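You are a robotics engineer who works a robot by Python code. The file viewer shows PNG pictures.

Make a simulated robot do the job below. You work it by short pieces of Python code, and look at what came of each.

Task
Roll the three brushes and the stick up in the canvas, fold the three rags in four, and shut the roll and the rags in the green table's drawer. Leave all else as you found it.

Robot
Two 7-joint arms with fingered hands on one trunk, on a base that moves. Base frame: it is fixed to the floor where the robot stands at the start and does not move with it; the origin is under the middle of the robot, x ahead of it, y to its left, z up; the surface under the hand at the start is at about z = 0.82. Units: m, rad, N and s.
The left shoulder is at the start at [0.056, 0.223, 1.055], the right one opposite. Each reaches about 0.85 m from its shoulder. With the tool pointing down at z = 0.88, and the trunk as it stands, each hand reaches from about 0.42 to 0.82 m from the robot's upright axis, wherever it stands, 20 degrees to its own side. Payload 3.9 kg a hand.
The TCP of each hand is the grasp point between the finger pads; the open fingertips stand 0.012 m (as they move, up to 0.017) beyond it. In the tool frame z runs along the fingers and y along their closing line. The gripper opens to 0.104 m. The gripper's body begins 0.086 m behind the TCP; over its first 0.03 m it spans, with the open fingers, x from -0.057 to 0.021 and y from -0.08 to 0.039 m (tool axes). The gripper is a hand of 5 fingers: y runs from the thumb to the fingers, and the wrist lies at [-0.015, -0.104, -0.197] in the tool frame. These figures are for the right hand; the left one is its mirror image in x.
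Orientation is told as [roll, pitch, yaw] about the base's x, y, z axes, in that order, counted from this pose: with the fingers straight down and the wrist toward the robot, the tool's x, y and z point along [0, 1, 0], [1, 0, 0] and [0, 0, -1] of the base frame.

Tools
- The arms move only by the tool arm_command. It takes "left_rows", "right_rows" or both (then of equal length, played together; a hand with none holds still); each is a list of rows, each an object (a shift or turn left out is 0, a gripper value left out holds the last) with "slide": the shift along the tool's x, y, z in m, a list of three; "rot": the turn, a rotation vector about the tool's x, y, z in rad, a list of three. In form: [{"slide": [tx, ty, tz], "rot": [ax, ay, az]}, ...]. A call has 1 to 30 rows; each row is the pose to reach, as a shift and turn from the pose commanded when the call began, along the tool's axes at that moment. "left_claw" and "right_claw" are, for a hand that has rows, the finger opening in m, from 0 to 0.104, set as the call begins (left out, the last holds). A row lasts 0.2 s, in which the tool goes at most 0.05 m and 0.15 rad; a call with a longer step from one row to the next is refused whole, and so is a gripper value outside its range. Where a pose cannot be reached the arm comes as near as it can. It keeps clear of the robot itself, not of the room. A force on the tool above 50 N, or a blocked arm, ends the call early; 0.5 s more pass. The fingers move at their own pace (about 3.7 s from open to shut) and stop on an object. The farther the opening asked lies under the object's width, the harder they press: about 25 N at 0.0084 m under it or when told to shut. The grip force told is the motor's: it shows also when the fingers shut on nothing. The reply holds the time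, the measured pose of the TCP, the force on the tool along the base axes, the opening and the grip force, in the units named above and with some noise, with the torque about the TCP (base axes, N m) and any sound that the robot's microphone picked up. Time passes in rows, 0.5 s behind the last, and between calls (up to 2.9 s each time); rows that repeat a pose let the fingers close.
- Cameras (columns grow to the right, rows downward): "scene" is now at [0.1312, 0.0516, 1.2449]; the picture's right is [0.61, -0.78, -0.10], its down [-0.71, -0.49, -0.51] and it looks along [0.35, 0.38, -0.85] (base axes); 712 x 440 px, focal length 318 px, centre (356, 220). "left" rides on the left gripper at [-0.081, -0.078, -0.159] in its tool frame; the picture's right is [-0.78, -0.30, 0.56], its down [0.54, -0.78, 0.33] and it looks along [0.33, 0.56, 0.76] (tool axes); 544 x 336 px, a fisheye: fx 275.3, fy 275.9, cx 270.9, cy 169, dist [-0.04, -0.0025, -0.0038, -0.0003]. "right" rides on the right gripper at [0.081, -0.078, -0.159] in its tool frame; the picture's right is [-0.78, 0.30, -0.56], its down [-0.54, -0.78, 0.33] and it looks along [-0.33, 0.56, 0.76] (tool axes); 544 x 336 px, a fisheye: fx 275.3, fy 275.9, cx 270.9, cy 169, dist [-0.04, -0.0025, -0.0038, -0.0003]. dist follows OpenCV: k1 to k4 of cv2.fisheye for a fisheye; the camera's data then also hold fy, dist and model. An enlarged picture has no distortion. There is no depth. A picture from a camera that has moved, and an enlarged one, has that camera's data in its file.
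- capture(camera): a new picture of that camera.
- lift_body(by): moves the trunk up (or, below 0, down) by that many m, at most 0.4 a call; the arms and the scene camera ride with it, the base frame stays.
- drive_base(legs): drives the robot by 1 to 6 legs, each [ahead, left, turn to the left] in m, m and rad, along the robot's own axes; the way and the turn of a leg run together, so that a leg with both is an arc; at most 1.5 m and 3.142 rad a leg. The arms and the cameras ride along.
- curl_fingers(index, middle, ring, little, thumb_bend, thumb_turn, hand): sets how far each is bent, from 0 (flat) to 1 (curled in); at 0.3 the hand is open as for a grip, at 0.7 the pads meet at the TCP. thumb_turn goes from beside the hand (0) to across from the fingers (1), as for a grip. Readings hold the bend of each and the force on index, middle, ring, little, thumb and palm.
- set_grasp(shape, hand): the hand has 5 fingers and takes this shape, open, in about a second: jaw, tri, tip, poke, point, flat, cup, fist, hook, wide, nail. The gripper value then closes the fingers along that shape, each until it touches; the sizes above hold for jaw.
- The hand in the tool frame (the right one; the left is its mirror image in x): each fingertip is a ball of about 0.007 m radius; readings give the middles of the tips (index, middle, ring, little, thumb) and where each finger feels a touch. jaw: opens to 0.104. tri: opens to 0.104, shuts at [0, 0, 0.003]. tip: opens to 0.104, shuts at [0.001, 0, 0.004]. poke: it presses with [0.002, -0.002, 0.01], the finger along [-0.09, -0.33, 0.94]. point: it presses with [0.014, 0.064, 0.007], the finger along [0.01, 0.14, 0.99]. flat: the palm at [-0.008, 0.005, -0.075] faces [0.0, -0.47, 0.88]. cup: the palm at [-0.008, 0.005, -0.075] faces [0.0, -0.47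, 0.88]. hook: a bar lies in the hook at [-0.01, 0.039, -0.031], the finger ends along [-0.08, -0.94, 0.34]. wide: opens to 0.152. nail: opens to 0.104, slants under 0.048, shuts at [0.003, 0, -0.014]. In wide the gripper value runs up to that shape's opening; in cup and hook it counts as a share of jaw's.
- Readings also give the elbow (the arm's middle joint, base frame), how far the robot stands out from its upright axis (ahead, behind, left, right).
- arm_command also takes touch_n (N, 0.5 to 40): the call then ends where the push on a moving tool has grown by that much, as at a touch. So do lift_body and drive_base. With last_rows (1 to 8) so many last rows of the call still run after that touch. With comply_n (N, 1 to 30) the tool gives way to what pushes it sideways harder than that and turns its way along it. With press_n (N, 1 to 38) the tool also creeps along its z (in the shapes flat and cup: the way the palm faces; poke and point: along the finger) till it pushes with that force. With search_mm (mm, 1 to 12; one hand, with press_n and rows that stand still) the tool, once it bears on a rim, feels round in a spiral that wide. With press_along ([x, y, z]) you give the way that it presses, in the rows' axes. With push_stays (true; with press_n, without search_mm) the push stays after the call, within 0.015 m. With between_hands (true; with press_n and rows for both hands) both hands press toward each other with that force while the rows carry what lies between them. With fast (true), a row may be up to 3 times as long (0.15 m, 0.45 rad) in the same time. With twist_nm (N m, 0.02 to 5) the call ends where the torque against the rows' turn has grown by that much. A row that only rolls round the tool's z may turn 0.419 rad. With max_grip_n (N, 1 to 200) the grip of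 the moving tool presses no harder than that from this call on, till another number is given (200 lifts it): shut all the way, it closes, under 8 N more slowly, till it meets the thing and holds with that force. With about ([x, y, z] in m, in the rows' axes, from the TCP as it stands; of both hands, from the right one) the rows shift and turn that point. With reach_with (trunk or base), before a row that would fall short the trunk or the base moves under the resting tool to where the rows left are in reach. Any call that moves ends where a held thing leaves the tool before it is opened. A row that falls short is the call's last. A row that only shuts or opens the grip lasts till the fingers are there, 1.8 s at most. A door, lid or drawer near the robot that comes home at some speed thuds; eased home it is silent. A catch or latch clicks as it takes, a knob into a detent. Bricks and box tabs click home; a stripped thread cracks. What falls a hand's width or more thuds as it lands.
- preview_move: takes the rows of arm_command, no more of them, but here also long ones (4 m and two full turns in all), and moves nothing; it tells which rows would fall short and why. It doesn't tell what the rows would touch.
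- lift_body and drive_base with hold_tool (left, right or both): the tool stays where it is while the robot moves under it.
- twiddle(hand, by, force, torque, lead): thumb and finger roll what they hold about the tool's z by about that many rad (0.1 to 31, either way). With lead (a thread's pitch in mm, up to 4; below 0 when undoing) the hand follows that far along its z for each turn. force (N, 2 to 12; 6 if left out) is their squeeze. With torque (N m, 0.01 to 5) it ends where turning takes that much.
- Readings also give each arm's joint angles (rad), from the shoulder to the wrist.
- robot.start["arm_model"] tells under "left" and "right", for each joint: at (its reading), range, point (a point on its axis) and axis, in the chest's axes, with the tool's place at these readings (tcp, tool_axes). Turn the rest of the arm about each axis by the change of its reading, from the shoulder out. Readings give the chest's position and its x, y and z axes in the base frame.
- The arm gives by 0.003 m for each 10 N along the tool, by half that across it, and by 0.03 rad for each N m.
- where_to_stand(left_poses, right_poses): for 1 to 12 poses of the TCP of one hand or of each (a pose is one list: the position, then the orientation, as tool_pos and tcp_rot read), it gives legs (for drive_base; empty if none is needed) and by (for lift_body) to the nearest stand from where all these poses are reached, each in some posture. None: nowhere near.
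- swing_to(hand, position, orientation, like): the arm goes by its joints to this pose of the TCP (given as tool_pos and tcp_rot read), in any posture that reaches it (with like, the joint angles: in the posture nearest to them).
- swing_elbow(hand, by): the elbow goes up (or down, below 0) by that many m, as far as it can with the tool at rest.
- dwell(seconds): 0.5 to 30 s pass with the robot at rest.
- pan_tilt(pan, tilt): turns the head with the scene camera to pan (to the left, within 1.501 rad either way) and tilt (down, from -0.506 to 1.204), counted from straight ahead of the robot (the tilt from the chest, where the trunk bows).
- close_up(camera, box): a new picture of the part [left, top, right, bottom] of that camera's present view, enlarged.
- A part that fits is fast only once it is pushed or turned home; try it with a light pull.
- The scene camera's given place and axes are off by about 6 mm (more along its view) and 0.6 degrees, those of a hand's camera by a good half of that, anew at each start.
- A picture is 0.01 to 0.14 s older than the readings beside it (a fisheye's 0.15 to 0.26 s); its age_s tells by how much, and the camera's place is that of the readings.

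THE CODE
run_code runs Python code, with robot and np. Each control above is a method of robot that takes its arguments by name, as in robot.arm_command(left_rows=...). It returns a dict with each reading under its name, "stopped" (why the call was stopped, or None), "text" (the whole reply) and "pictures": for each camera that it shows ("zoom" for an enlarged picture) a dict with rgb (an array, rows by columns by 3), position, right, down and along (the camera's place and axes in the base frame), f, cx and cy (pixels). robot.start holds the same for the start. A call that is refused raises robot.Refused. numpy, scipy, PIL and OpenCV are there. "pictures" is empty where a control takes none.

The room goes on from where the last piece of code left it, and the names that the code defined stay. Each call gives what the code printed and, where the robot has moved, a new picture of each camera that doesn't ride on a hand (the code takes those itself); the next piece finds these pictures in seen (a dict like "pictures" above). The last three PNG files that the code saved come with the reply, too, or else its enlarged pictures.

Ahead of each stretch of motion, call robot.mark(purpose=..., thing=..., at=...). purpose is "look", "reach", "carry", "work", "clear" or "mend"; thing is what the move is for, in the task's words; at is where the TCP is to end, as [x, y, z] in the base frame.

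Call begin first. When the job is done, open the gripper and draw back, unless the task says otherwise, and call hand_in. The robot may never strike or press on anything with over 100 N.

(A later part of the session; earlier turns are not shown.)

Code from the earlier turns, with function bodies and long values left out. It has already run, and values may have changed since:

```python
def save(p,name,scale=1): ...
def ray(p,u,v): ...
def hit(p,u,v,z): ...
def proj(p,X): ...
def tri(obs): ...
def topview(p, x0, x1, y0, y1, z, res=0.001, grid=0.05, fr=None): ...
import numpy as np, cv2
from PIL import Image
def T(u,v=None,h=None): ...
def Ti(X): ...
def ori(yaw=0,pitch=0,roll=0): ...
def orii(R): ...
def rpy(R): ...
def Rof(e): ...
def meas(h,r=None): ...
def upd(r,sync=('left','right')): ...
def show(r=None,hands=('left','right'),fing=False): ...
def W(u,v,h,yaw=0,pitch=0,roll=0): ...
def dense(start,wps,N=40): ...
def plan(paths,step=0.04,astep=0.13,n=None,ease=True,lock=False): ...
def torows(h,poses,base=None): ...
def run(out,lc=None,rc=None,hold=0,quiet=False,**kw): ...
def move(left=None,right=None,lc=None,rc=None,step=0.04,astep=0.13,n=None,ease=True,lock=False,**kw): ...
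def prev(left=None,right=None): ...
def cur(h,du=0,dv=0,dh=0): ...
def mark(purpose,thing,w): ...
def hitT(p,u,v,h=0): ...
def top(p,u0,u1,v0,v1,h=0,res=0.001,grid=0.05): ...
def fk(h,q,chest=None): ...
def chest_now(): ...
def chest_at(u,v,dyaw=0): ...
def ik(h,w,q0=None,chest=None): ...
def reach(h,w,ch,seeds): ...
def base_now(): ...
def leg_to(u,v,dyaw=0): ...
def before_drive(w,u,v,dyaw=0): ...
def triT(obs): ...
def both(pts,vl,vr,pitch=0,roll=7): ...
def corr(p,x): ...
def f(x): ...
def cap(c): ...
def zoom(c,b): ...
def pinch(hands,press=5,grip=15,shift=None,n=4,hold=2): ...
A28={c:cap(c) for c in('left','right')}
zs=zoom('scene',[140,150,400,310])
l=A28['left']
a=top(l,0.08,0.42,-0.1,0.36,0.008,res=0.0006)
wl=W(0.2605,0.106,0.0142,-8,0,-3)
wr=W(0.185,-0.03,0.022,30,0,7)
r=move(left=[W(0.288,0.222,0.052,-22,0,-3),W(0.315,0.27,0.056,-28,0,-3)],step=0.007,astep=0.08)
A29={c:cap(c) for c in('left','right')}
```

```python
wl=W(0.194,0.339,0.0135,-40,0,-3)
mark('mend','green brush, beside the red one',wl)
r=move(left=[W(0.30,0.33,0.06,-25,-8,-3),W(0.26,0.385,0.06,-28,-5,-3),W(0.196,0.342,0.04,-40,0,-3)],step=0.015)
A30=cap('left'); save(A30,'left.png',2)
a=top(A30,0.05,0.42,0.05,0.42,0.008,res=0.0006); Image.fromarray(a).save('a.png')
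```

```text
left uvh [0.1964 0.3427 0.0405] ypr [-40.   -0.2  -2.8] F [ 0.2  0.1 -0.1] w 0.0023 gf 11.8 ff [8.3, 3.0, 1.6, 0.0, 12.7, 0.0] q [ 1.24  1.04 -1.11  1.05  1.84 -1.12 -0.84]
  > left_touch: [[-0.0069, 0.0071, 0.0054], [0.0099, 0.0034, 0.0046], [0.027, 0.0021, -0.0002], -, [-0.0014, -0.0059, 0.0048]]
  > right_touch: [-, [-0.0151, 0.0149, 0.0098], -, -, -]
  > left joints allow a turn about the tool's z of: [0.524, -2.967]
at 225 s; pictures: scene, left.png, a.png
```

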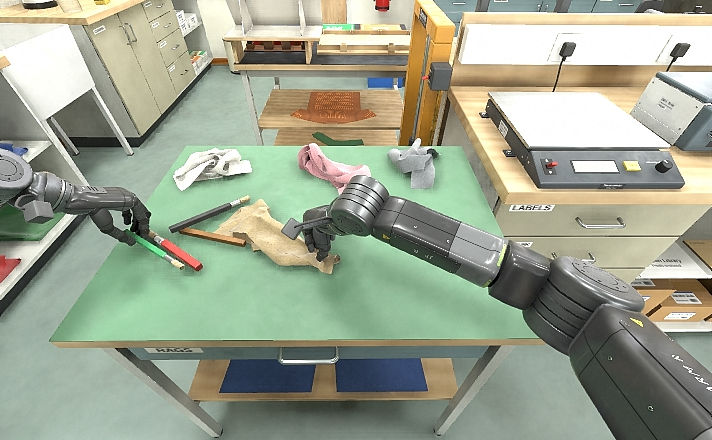

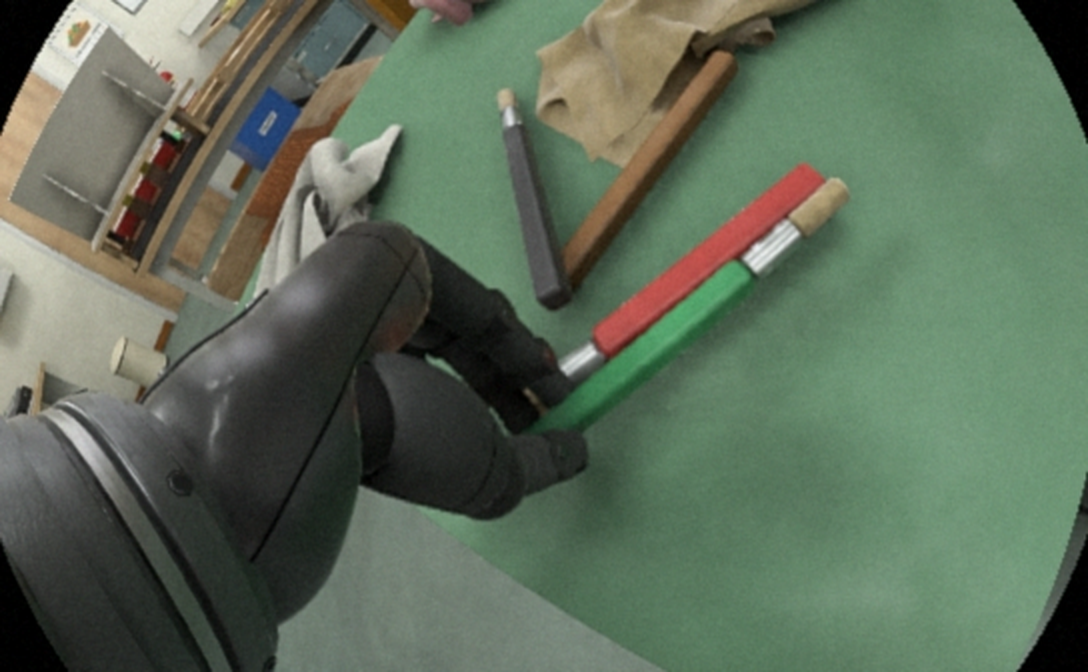

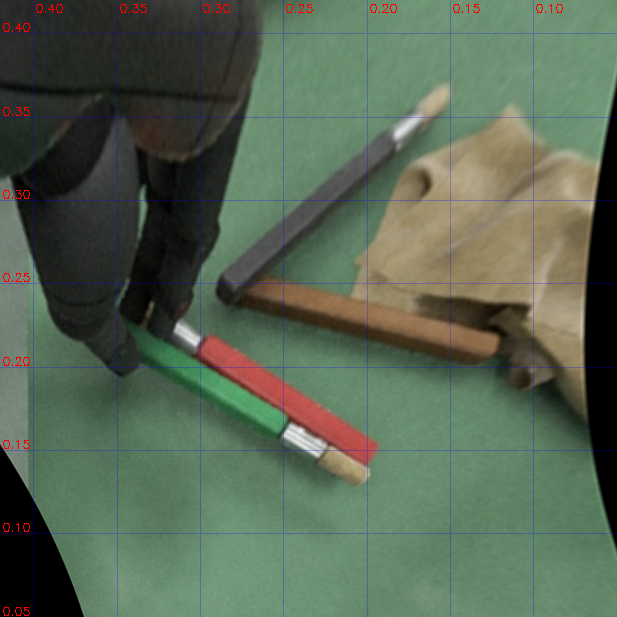

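```python
r=move(left=[W(0.192,0.338,0.0135,-41,0,-3)],right=[cur('right',0,0,0.03)],step=0.01,quiet=True)
r=move(left=[cur('left')],lc=0.016,n=1,hold=2,quiet=True)
e=np.array([0.243,0.284]); t=np.array([0.3675,0.152]); 
zs=zoom('scene',[140,170,330,290])
def rodline(p,a_,b_,h1,h2):
    return hitT(p,a_[0],a_[1],h1),hitT(p,b_[0],b_[1],h2)
print(rodline(A30,(553/2,298/2),(505/2,93/2),0.021,0.005))
wl=W(0.293,0.232,0.05,36,0,-3)
prev(left=[cur('left',0,0,0.03),W(0.25,0.28,0.06,0,0,-3),wl,W(0.293,0.232,0.015,36,0,-3),W(0.2,0.3,0.06,0,0,-3),W(0.148,0.33,0.015,-40,0,-3)])
mark('mend','black brush',wl)
r=move(left=[cur('left',0,0,0.03),W(0.25,0.28,0.06,0,0,-3),wl],right=[W(0.12,-0.16,0.08,10,0,7)],step=0.03,astep=0.14,quiet=True)
show()
A31=cap('left')
a=top(A31,0.1,0.42,0.05,0.42,0.013,res=0.0006); Image.fromarray(a).save('a.png')
```

```text
(array([0.2357, 0.2886, 0.021 ]), array([0.3652, 0.1523, 0.005 ]))
every row is in reach
left fingertips at the last pose, as now bent (base frame): [[0.452, 0.687, 0.831], [0.463, 0.7, 0.83], [0.471, 0.715, 0.833], [0.48, 0.728, 0.844], [0.429, 0.708, 0.832]]
left uvh [0.2922 0.231  0.0489] ypr [36.   0.1 -2.3] F [-0.1 -0.1  0.2] w 0.0143 gf 0.2 ff [0.0, 0.0, 0.0, 0.0, 0.0, 0.0] q [ 1.41  0.69 -1.36  1.21  0.79 -1.28  1.24]
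right uvh [ 0.1203 -0.1602  0.0803] ypr [10.  -0.2  7.1] F [-0.1  0.1 -0.3] w 0.0234 gf 0.0 ff [0.0, 0.0, 0.0, 0.0, 0.0, 0.1] q [ 1.21  0.6  -1.17  1.98 -2.37  1.43 -2.04]
  > left joints allow a turn about the tool's z of: [1.571, -1.047]
  > right joints allow a turn about the tool's z of: [5.411, -0.698]
at 233 s; pictures: scene, a.png
```

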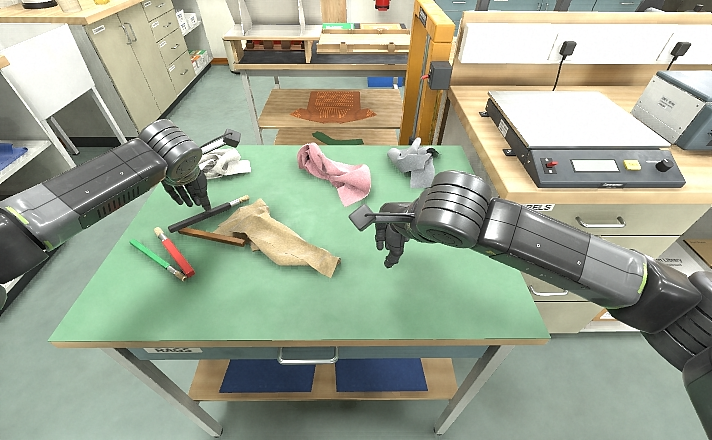

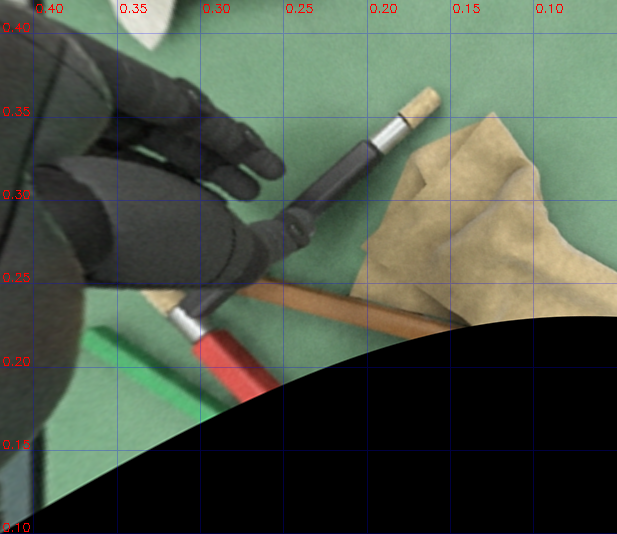

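```python
zs=zoom('scene',[110,200,270,300])
a=top(zs,0.05,0.35,0.1,0.42,0.007,res=0.0005); Image.fromarray(a).save('a.png')
r=move(left=[W(0.295,0.237,0.045,36,0,-3),W(0.295,0.237,0.0165,36,0,-3)],lc=0.032,step=0.008,quiet=True)
r=move(left=[cur('left')],lc=0,max_grip_n=12,n=1,hold=4)
```

```text
left uvh [0.2952 0.2368 0.0164] ypr [35.9  0.1 -3. ] F [0.  0.2 0.8] w 0.0055 gf 12.3 ff [8.1, 1.7, 2.9, 0.0, 12.9, 0.1] q [ 1.35  0.68 -1.36  1.16  0.76 -1.2   1.25]
  > left_touch: [[-0.007, 0.0054, 0.0042], [0.0093, 0.0022, 0.0031], [0.0267, 0.0006, 0.0012], -, [-0.0007, -0.0096, 0.0024]]
  > left joints allow a turn about the tool's z of: [1.571, -0.873]
at 237 s; pictures: scene, a.png
```

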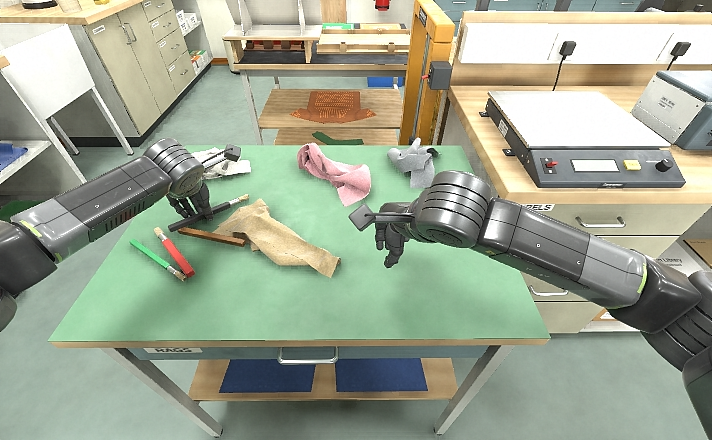

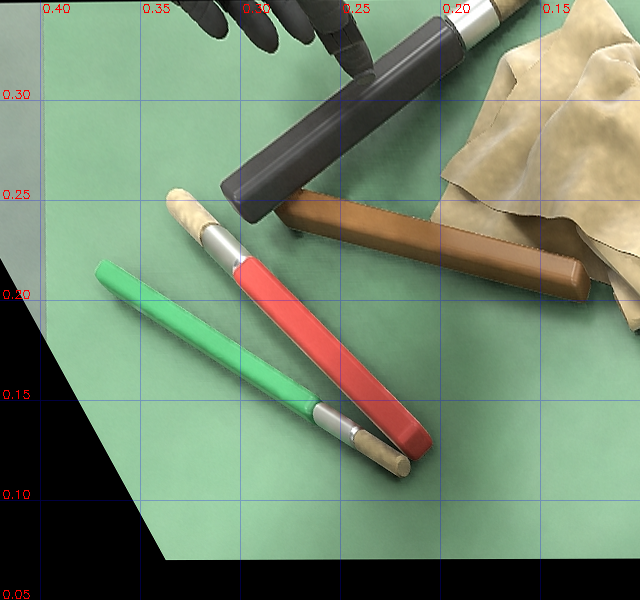

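```python
wl=W(0.141,0.327,0.015,-40.5,0,-3)
mark('mend','black brush, beside the green one',wl)
r=move(left=[cur('left',0,0,0.03),W(0.21,0.28,0.06,0,0,-3),W(0.143,0.325,0.04,-40.5,0,-3),wl],step=0.025,astep=0.13,quiet=True)
show(hands=['left'])
if not r['stopped']:
    r=move(left=[cur('left')],lc=0.016,n=1,hold=2,quiet=True)
    r=move(left=[cur('left',0,0,0.035),W(0.20,0.27,0.09,-20,0,-5)],step=0.03,quiet=True)
A32=cap('left'); save(A32,'left.png',2)
zs=zoom('scene',[205,185,365,290]); save(zs,'z.png',2)
```

```text
left uvh [0.1412 0.3276 0.014 ] ypr [-40.7  -0.5  -3.3] F [ 0.2 -0.6  0.6] w 0.0044 gf 11.7 ff [8.2, 1.2, 3.2, 0.0, 12.7, 0.0] q [ 1.17  1.22 -1.23  1.34  1.94 -0.95 -0.79]
  > left_touch: [[-0.0069, 0.0045, 0.0048], [0.01, 0.0017, 0.0031], [0.0267, -0.0007, 0.0004], -, [-0.0001, -0.0098, 0.0038]]
  > left joints allow a turn about the tool's z of: [1.222, -3.665]
at 243 s; pictures: scene, left.png, z.png
```

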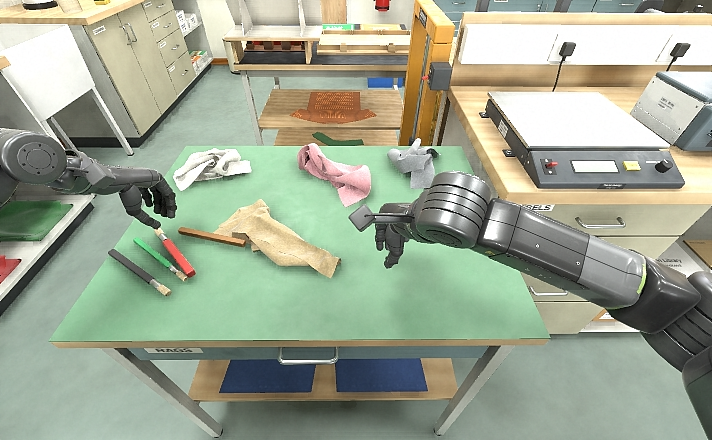

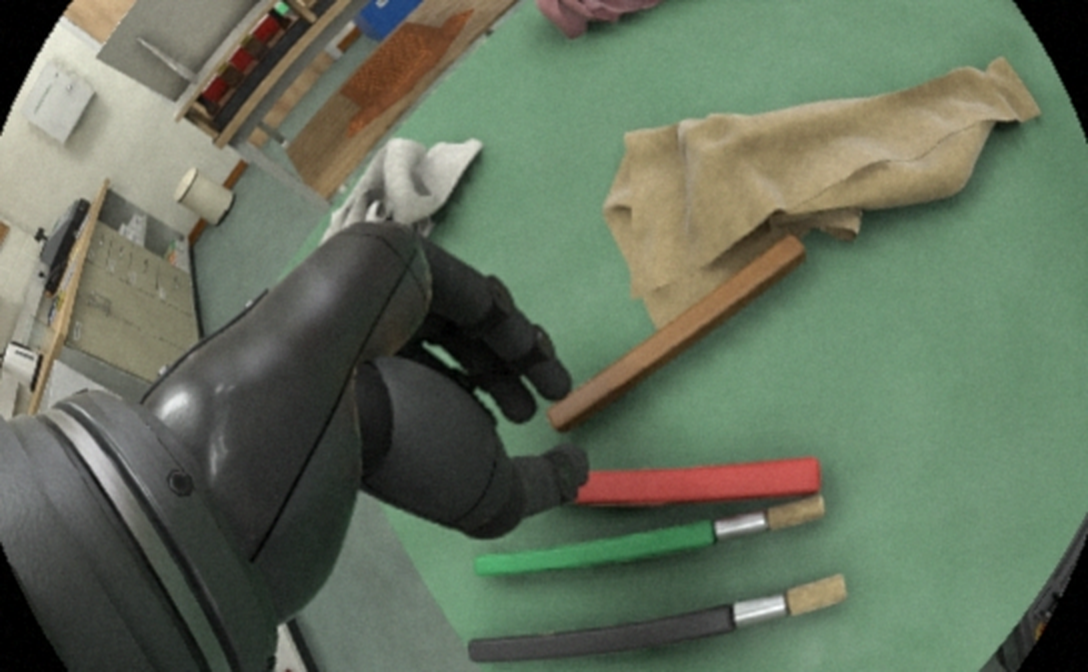

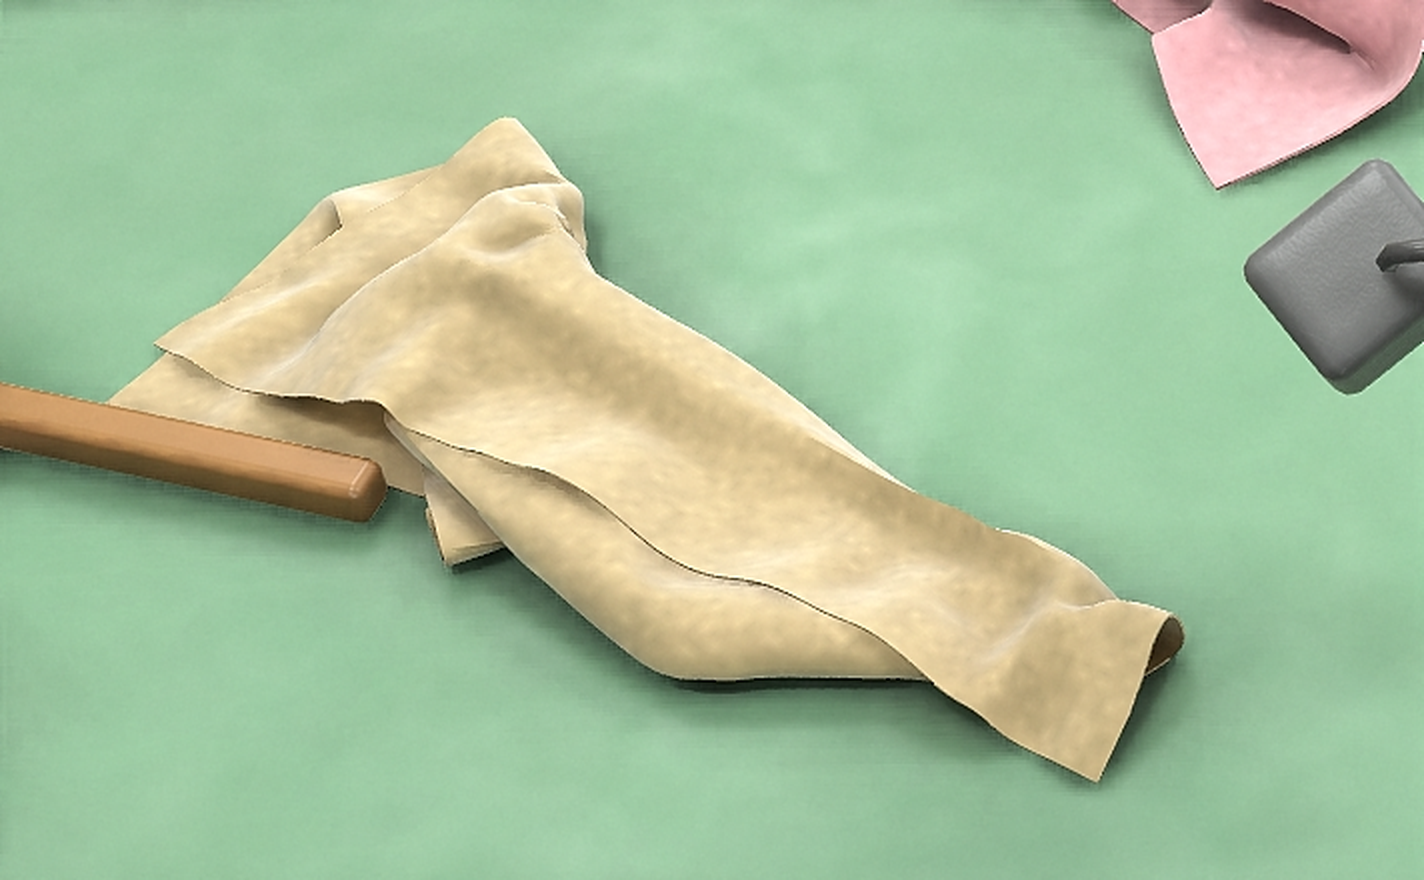

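```python
l=A32
for n,(a_,b_) in dict(A=((1040,114),(1098,781)),D=((852,239),(447,567)),B=((633,295),(155,345))).items():
    print(n,triT([(l,a_[0]/2,a_[1]/2),(zs,b_[0]/2,b_[1]/2)]),hitT(zs,b_[0]/2,b_[1]/2,0.002))
cA=hitT(zs,1098/2,781/2,0.002)
e1=hitT(zs,935/2,682/2,0.004)-cA; e2=hitT(zs,1150/2,660/2,0.008)-cA
dg=e1[:2]/np.linalg.norm(e1[:2])+e2[:2]/np.linalg.norm(e2[:2]); dg/=np.linalg.norm(dg); yaw=np.degrees(np.arctan2(dg[1],dg[0])); print(dg,yaw)
c=cA[:2]+dg*0.023
wr=W(c[0],c[1],0.035,yaw,0,5)
mark('mend','corner of the canvas, to spread it',wr)
r=move(right=[wr],rc=0.022,step=0.03)
A33=cap('right')
a=top(A33,0.05,0.28,-0.16,0.16,0.003,res=0.0005); Image.fromarray(a).save('a.png')
show(hands=['right'],fing=True)
```

```text
A (array([ 0.1269, -0.0615,  0.0007]), [0.0017, 0.0017]) [ 0.124 -0.061  0.002]
D (array([0.1911, 0.1055, 0.0012]), [0.0018, 0.0018]) [0.1883 0.1056 0.002 ]
B (array([0.27  , 0.2025, 0.0013]), [0.0023, 0.0023]) [0.2663 0.2022 0.002 ]
[0.9503 0.3114] 18.142845882321225
right uvh [ 0.1452 -0.0533  0.0346] ypr [18.2  0.5  4.9] F [-0.5 -0.1 -0.3] w 0.0216 gf 0.0 ff [0.1, 0.0, 0.0, 0.0, 0.0, 0.0] q [ 1.23  0.29 -1.29  1.66 -2.44  1.31 -2.13]
  > right joints allow a turn about the tool's z of: [2.094, -0.698]
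right uvh [ 0.1452 -0.0533  0.0346] ypr [18.2  0.5  4.9] F [-0.5 -0.1 -0.3] w 0.0216 gf 0.0 ff [0.1, 0.0, 0.0, 0.0, 0.0, 0.0] q [ 1.23  0.29 -1.29  1.66 -2.44  1.31 -2.13]
  tips [[0.1605, -0.0419, 0.0314], [0.1656, -0.0574, 0.0298], [0.1717, -0.0728, 0.0322], [0.1785, -0.0878, 0.0421], [0.1266, -0.0595, 0.0319]] bend [0.62, 0.61, 0.62, 0.61, 0.62, 1.0]
  > right joints allow a turn about the tool's z of: [2.094, -0.698]
at 245 s; pictures: scene, a.png
```

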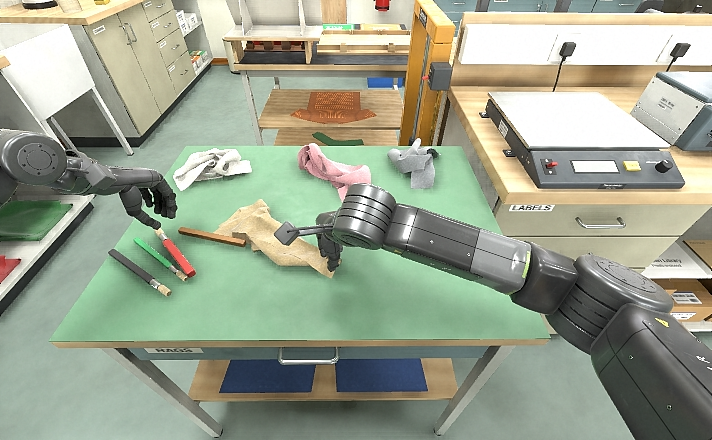

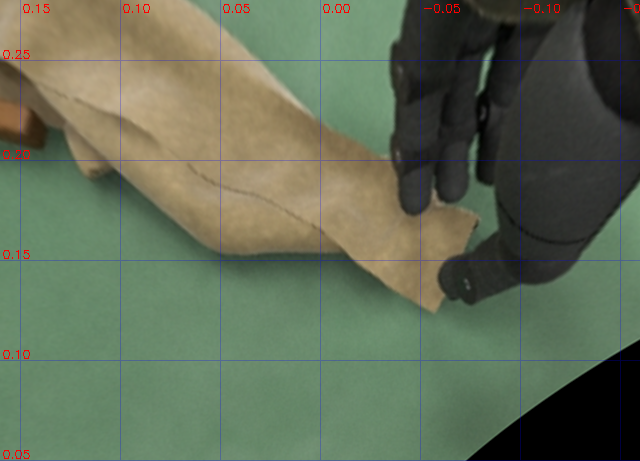

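```python
r=move(right=[W(0.144,-0.051,0.0138,18,0,5)],step=0.01,quiet=True)
r=pinch(['right'],press=5,grip=20)
mark('mend','spread the canvas',W(0.12,-0.25,0.07))
r=move(right=[cur('right',-0.003,-0.01,0.03),W(0.12,-0.25,0.07,5,0,7)],step=0.025)
zs=zoom('scene',[230,180,470,310]); save(zs,'z.png',2)
```

```text
right uvh [ 0.1443 -0.0497  0.0125] ypr [18.3 -0.4  5.2] F [-0.7  1.   5.6] w 0.0 gf 19.5 ff [0.1, 0.0, 0.1, 0.1, 0.0, 0.0] q [ 1.18  0.29 -1.3   1.65 -2.5   1.27 -2.13]
  > right joints allow a turn about the tool's z of: [2.094, -0.698]
right uvh [ 0.1185 -0.2515  0.069 ] ypr [4.9 0.  6.7] F [-0.3 -0.2 -0.2] w 0.0 gf 19.7 ff [0.1, 0.0, 0.1, 0.0, 0.1, 0.1] q [ 1.15  0.84 -1.12  2.05 -2.33  1.34 -2.08]
  > right joints allow a turn about the tool's z of: [5.411, -0.698]
at 252 s; pictures: scene, z.png
```

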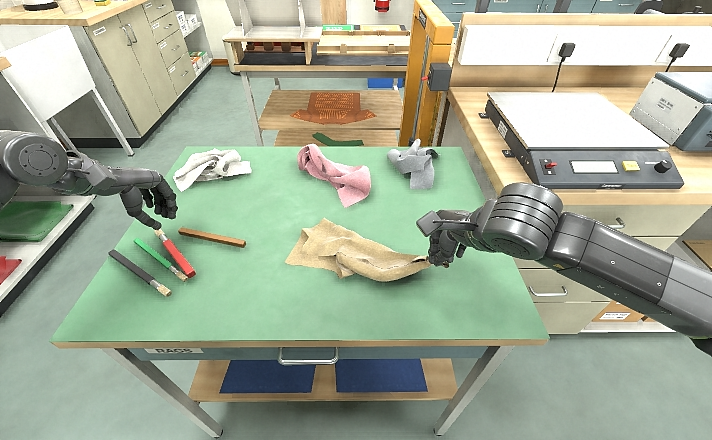

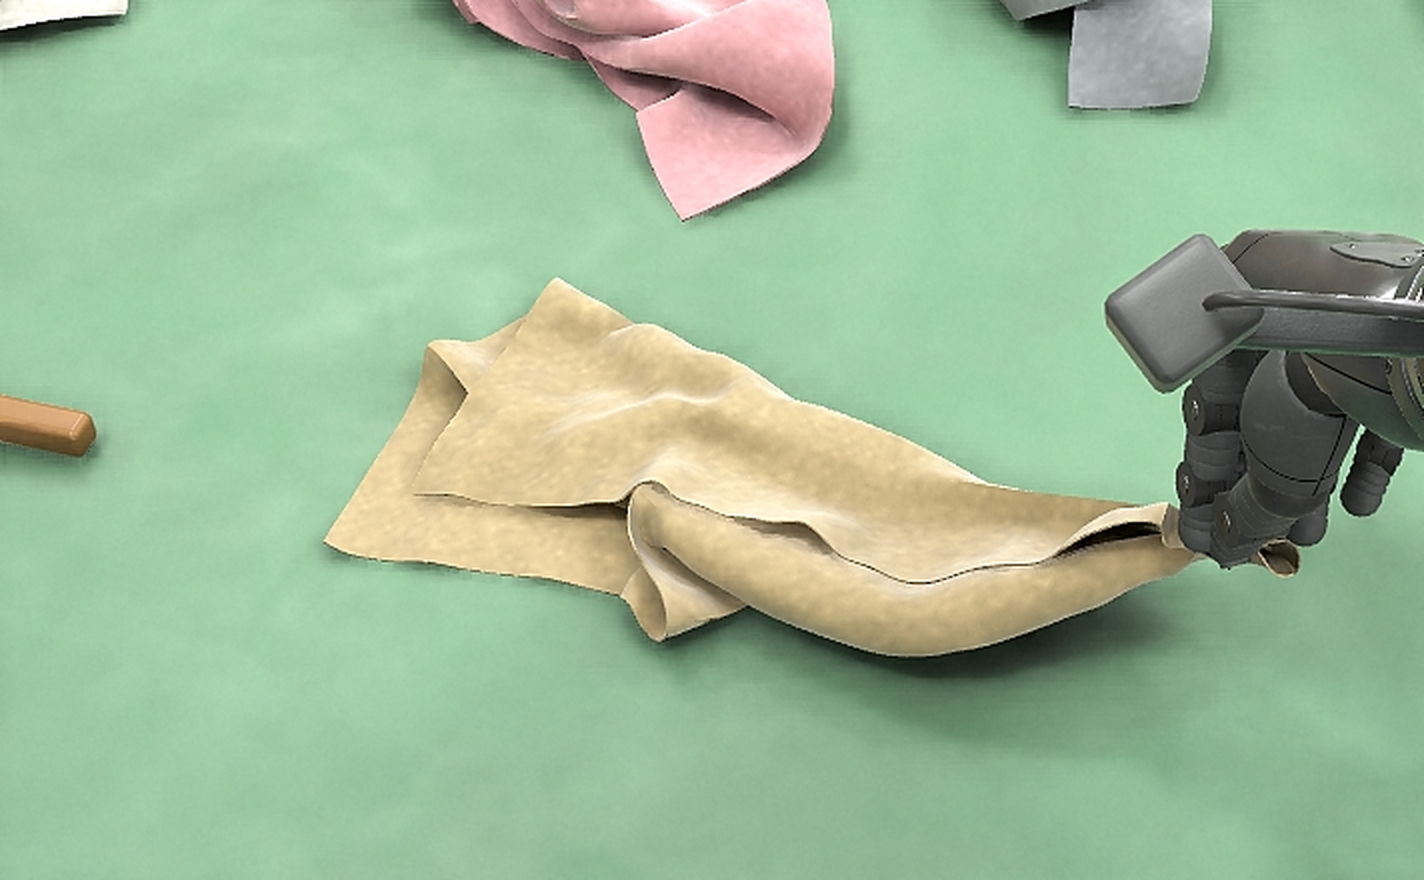

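```python
cC=hitT(zs,324/2,541/2,0.001); cB=hitT(zs,413/2,492/2,0.004)
e1=hitT(zs,420/2,385/2,0.002)-cC; e2=hitT(zs,520/2,577/2,0.001)-cC
dg=e1[:2]/np.linalg.norm(e1[:2])+e2[:2]/np.linalg.norm(e2[:2]); dg/=np.linalg.norm(dg); yaw=np.degrees(np.arctan2(dg[1],dg[0])); print(cC,cB,dg,yaw)
c=cC[:2]+dg*0.011
wl=W(c[0],c[1],0.035,yaw,0,-5)
mark('mend','corner of the canvas, to spread it',wl)
r=move(left=[W(0.16,0.12,0.07,yaw*0.8,0,-5),wl],right=[W(0.12,-0.255,0.03,5,0,7)],lc=0.02,step=0.03)
r=move(right=[cur('right',0,0,0.0)],rc=0.035,n=1,hold=2,quiet=True)
r=move(right=[cur('right',0,-0.01,0.03),W(0.12,-0.29,0.11,5,0,20)],step=0.03,quiet=True)
A34=cap('left')
a=top(A34,0.08,0.28,-0.12,0.12,0.002,res=0.0004); Image.fromarray(a).save('a.png')
show(hands=['left'],fing=True)
```

```text
[0.1657 0.0365 0.001 ] [0.1855 0.0077 0.004 ] [ 0.4935 -0.8697] -60.42945147113978
left uvh [0.1711 0.0262 0.034 ] ypr [-60.3   0.1  -4.8] F [-0.3  0.  -0.2] w 0.0208 gf 0.0 ff [0.0, 0.0, 0.1, 0.0, 0.0, 0.0] q [ 1.32  0.71 -1.32  1.48  1.62 -1.   -0.37]
right uvh [ 0.1204 -0.2548  0.0306] ypr [4.9 0.1 7.2] F [-0.4 -0.1 -0.1] w 0.0 gf 20.0 ff [0.0, 0.1, 0.0, 0.0, 0.1, 0.0] q [ 1.08  0.85 -1.15  2.01 -2.4   1.25 -2.08]
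  > left joints allow a turn about the tool's z of: [1.396, -3.491]
  > right joints allow a turn about the tool's z of: [5.411, -0.524]
left uvh [0.1712 0.026  0.0341] ypr [-60.3   0.1  -4.7] F [ 0.   0.  -0.3] w 0.0208 gf 0.0 ff [0.1, 0.1, 0.1, 0.0, 0.0, 0.0] q [ 1.32  0.71 -1.32  1.48  1.62 -1.   -0.37]
  tips [[0.1747, 0.0077, 0.0311], [0.1884, 0.0162, 0.0289], [0.2047, 0.0237, 0.0306], [0.2188, 0.0311, 0.0423], [0.1617, 0.041, 0.0315]] bend [0.62, 0.62, 0.62, 0.62, 0.62, 1.0]
  > right joints allow a turn about the tool's z of: [5.585, -0.524]
at 258 s; pictures: scene, a.png
```

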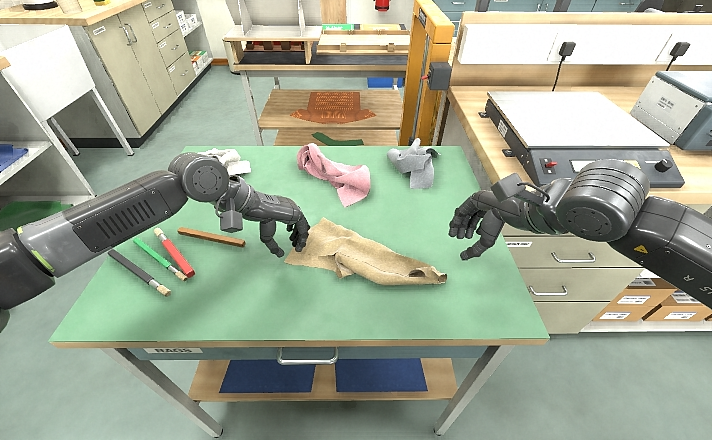

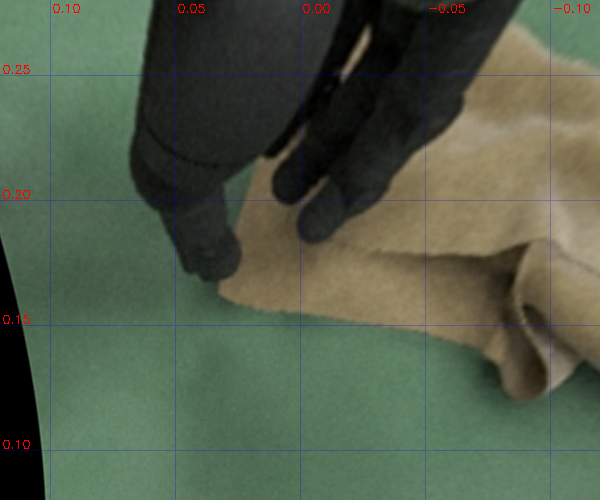

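```python
r=move(left=[W(0.168,0.0255,0.0133,-60,0,-5)],step=0.01,quiet=True)
r=pinch(['left'],press=5,grip=20)
mark('mend','spread the canvas',W(0.17,-0.05,0.12))
r=move(left=[cur('left',0,0,0.03),W(0.17,0.0,0.13,-55,0,-7)],step=0.025)
zs=zoom('scene',[230,150,470,300]); save(zs,'z.png',2)
```

```text
left uvh [0.1682 0.0247 0.0117] ypr [-60.3  -0.4  -4.9] F [-1.1 -0.9  4.7] w 0.0 gf 19.9 ff [0.0, 0.0, 0.1, 0.0, 0.0, 0.0] q [ 1.27  0.7  -1.32  1.47  1.61 -0.96 -0.4 ]
  > left joints allow a turn about the tool's z of: [1.396, -3.491]
left uvh [0.1705 0.     0.1286] ypr [-55.1   0.5  -7. ] F [0.  0.1 0.1] w 0.0 gf 2.5 ff [0.1, 0.1, 0.0, 0.0, 0.1, 0.0] q [ 1.48  0.67 -1.28  1.52  1.63 -1.13 -0.12]
  > left joints allow a turn about the tool's z of: [1.396, -3.142]
at 265 s; pictures: scene, z.png
```

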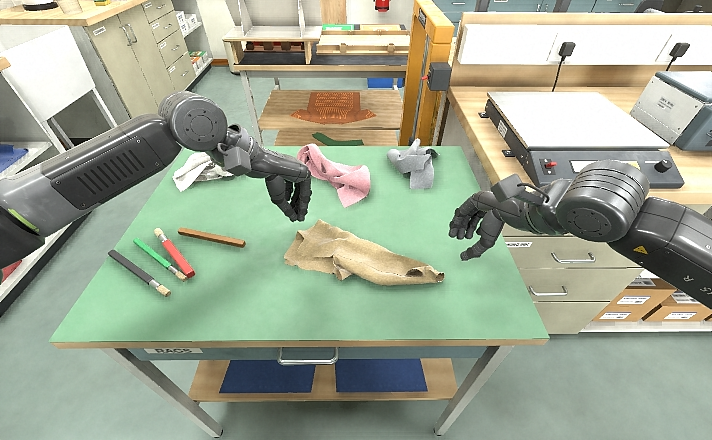

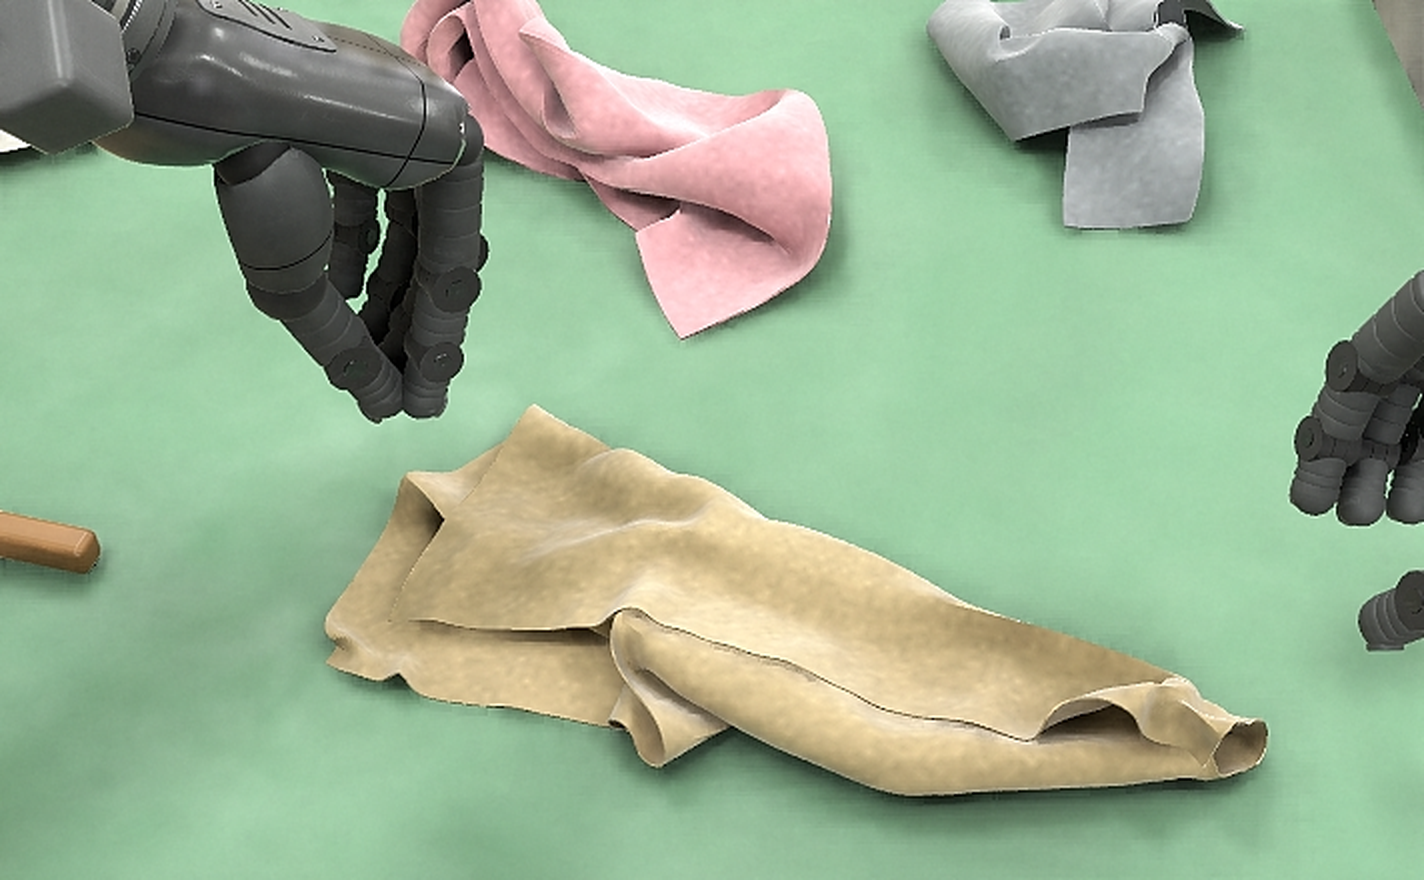

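```python
print(hitT(zs,327/2,665/2,0.001),hitT(zs,520/2,712/2,0.001),hitT(zs,400/2,620/2,0.004),hitT(zs,500/2,630/2,0.004))
r=move(left=[W(0.167,0.006,0.05,-95,0,-2),W(0.167,0.006,0.0135,-98,0,-2)],lc=0.032,step=0.02,quiet=True)
r=pinch(['left'],press=6,grip=20,n=5)
r=move(left=[cur('left',0,0,0.03),W(0.17,-0.01,0.11,-80,0,-5)],step=0.025)
zs=zoom('scene',[230,150,470,300]); save(zs,'z.png',2)
```

```text
[0.1621 0.0354 0.001 ] [ 0.142  -0.0337  0.001 ] [0.1801 0.0119 0.004 ] [ 0.1757 -0.0241  0.004 ]
left uvh [0.1671 0.0051 0.0126] ypr [-97.6  -0.3  -2. ] F [ 0.1 -0.1  5.8] w 0.0 gf 20.0 ff [0.1, 0.1, 0.1, 0.1, 0.0, 0.0] q [ 1.3   0.5  -1.26  1.14  1.84 -1.32 -1.17]
  > left joints allow a turn about the tool's z of: [1.047, -4.189]
left uvh [ 0.1689 -0.0101  0.1095] ypr [-80.3   0.1  -5. ] F [-0.1 -0.2 -0.1] w 0.0 gf 20.0 ff [0.0, 0.1, 0.1, 0.1, 0.1, 0.0] q [ 1.44  0.56 -1.24  1.32  1.82 -1.28 -0.68]
  > left joints allow a turn about the tool's z of: [1.047, -3.491]
at 274 s; pictures: scene, z.png
```

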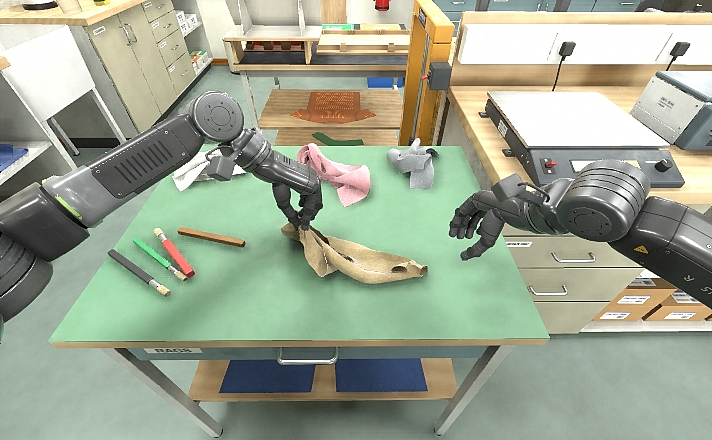

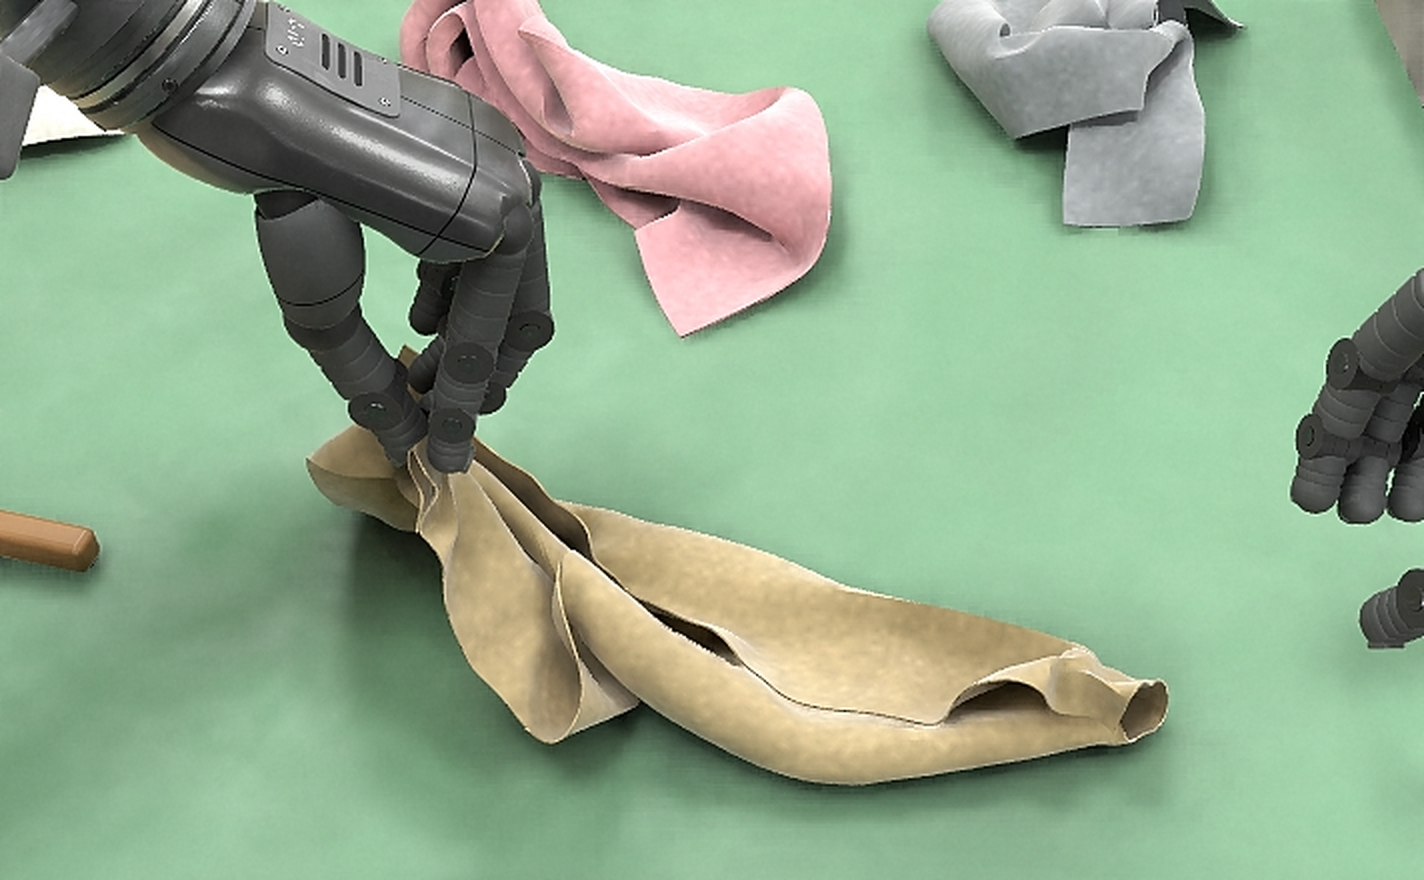

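```python
mark('mend','spread the canvas',W(0.18,-0.07,0.45))
r=move(left=[W(0.18,-0.06,0.28,-60,-20,-7),W(0.18,-0.07,0.45,-45,-40,-7)],step=0.035)
zs=zoom('scene',[180,0,500,300]); save(zs,'z.png',2)
A35=cap('left'); save(A35,'left.png',1)
```

```text
left uvh [ 0.1809 -0.069   0.4495] ypr [-45.  -39.8  -7. ] F [-0.1  0.3  0.4] w 0.0 gf 20.3 ff [0.0, 0.0, 0.1, 0.0, 0.1, 0.0] q [ 1.78  0.65 -1.03  1.64  1.51 -0.85  0.29]
  > left joints allow a turn about the tool's z of: [1.745, -2.967]
at 278 s; pictures: scene, z.png, left.png
```

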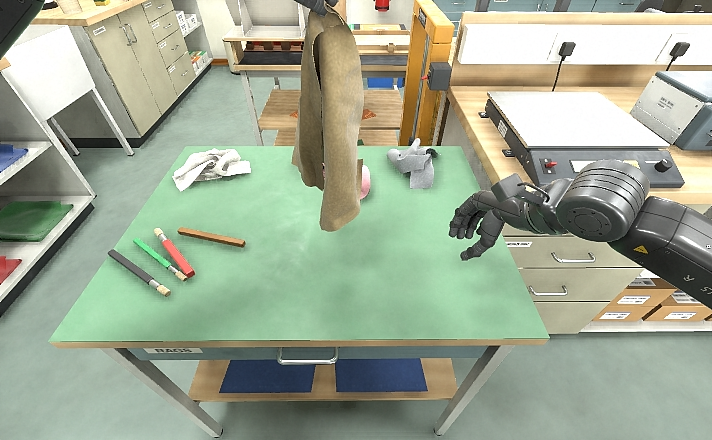

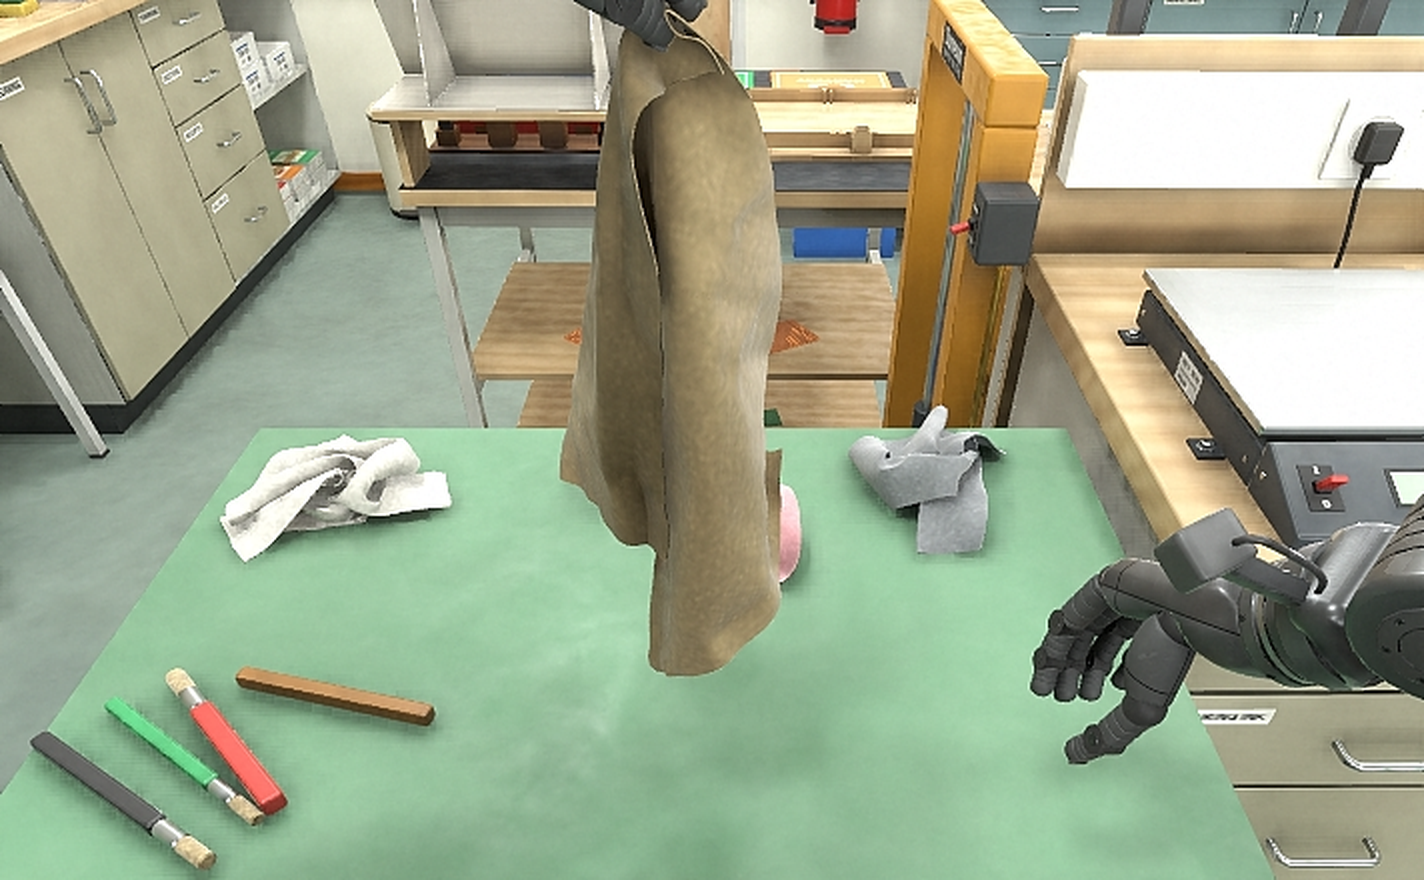

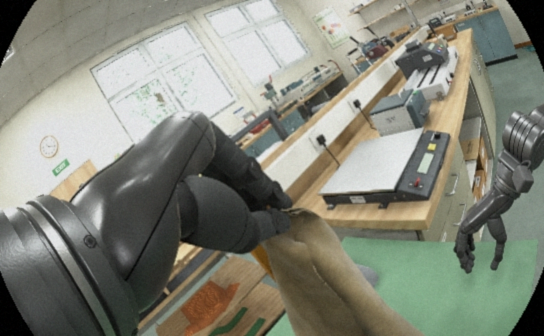

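```python
z1=zoom('scene',[260,0,400,110]); z2=zoom('scene',[260,125,400,240])
Image.fromarray(np.vstack([z1['rgb'],z2['rgb']]).astype(np.uint8)).save('z.png')
save(zoom('left',[220,160,420,330]),'za.png')
```

```text
at 280 s; pictures: z.png, za.png
```

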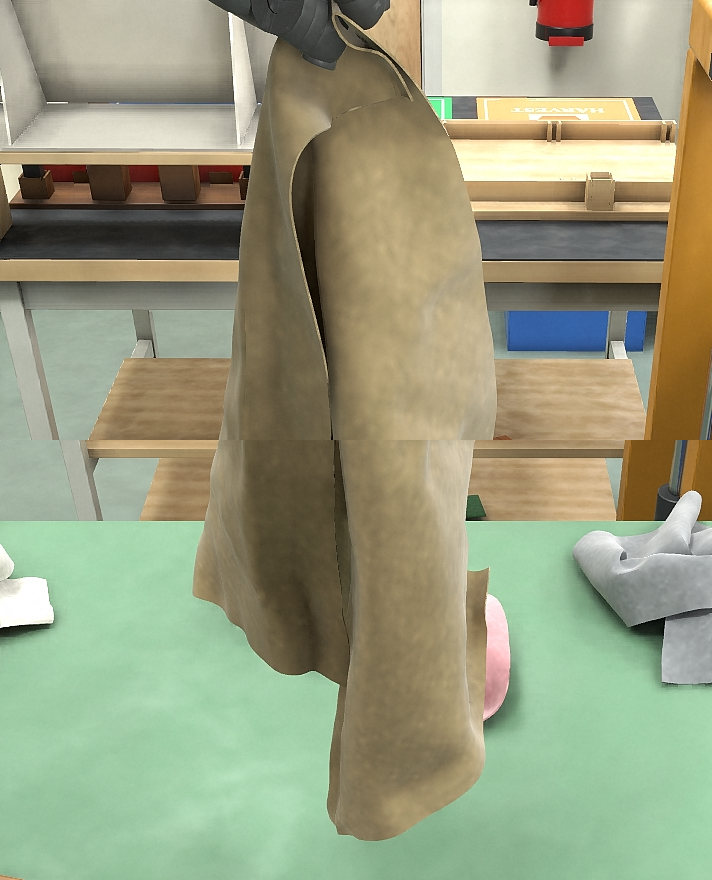

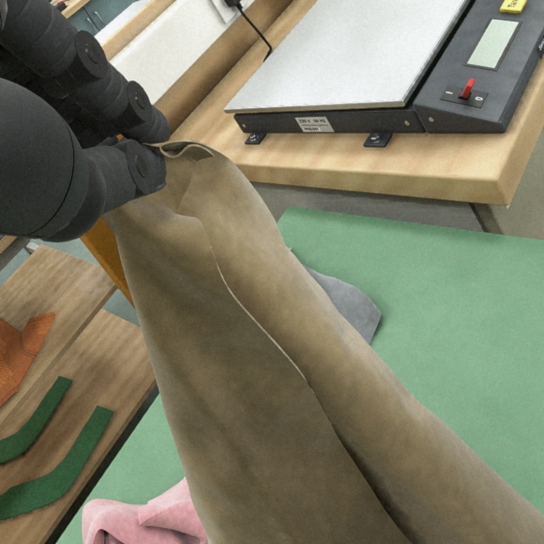

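```python
for w in [W(0.16,-0.24,0.17,10,0,55),W(0.16,-0.24,0.17,30,-10,60),W(0.2,-0.12,0.17,0,0,55),W(0.2,-0.12,0.17,30,0,55),W(0.2,-0.12,0.17,-30,0,55),W(0.18,-0.3,0.4,20,-30,20)]:
    print(ik('right',w))
wr=W(0.15,-0.25,0.18,15,-5,58)
prev(right=[wr])
mark('mend','next corner of the canvas',wr)
r=move(right=[wr],step=0.03)
A36=cap('right'); save(A36,'right.png',2)
```

```text
(array([ 0.9511,  0.882 , -0.7114,  1.7176, -1.4853,  0.8969, -2.487 ]), 3.7344866066820744e-05)
(array([ 0.8016,  0.3983, -0.0919,  1.4257, -1.5661,  1.5024, -2.972 ]), 0.009202551158275203)
(array([ 1.0791,  0.6061, -0.8966,  1.7244, -2.0649,  0.8392, -1.906 ]), 1.1740126106901752e-05)
(array([ 1.1455,  0.4056, -0.7303,  1.2284, -1.441 ,  1.1773, -2.8448]), 6.680593681096013e-05)
(array([ 0.9739,  0.4573, -0.8774,  1.9604, -2.8323,  1.2778, -1.2047]), 6.155081003662029e-05)
(array([ 1.5022,  0.9156, -0.703 ,  1.7216, -1.6829,  1.1222, -2.7177]), 3.523415922049854e-05)
every row is in reach
right fingertips at the last pose, as now bent (base frame): [[0.544, 0.141, 1.005], [0.548, 0.133, 0.991], [0.554, 0.123, 0.98], [0.564, 0.107, 0.973], [0.499, 0.118, 0.996]]
right uvh [ 0.1494 -0.2509  0.18  ] ypr [15.1 -5.2 57.8] F [-0.2  0.2  0.1] w 0.0364 gf 0.0 ff [0.0, 0.0, 0.0, 0.0, 0.0, 0.0] q [ 0.95  0.95 -0.74  1.69 -1.23  0.83 -2.75]
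  > right joints allow a turn about the tool's z of: [2.618, -0.175]
at 282 s; pictures: scene, right.png
```

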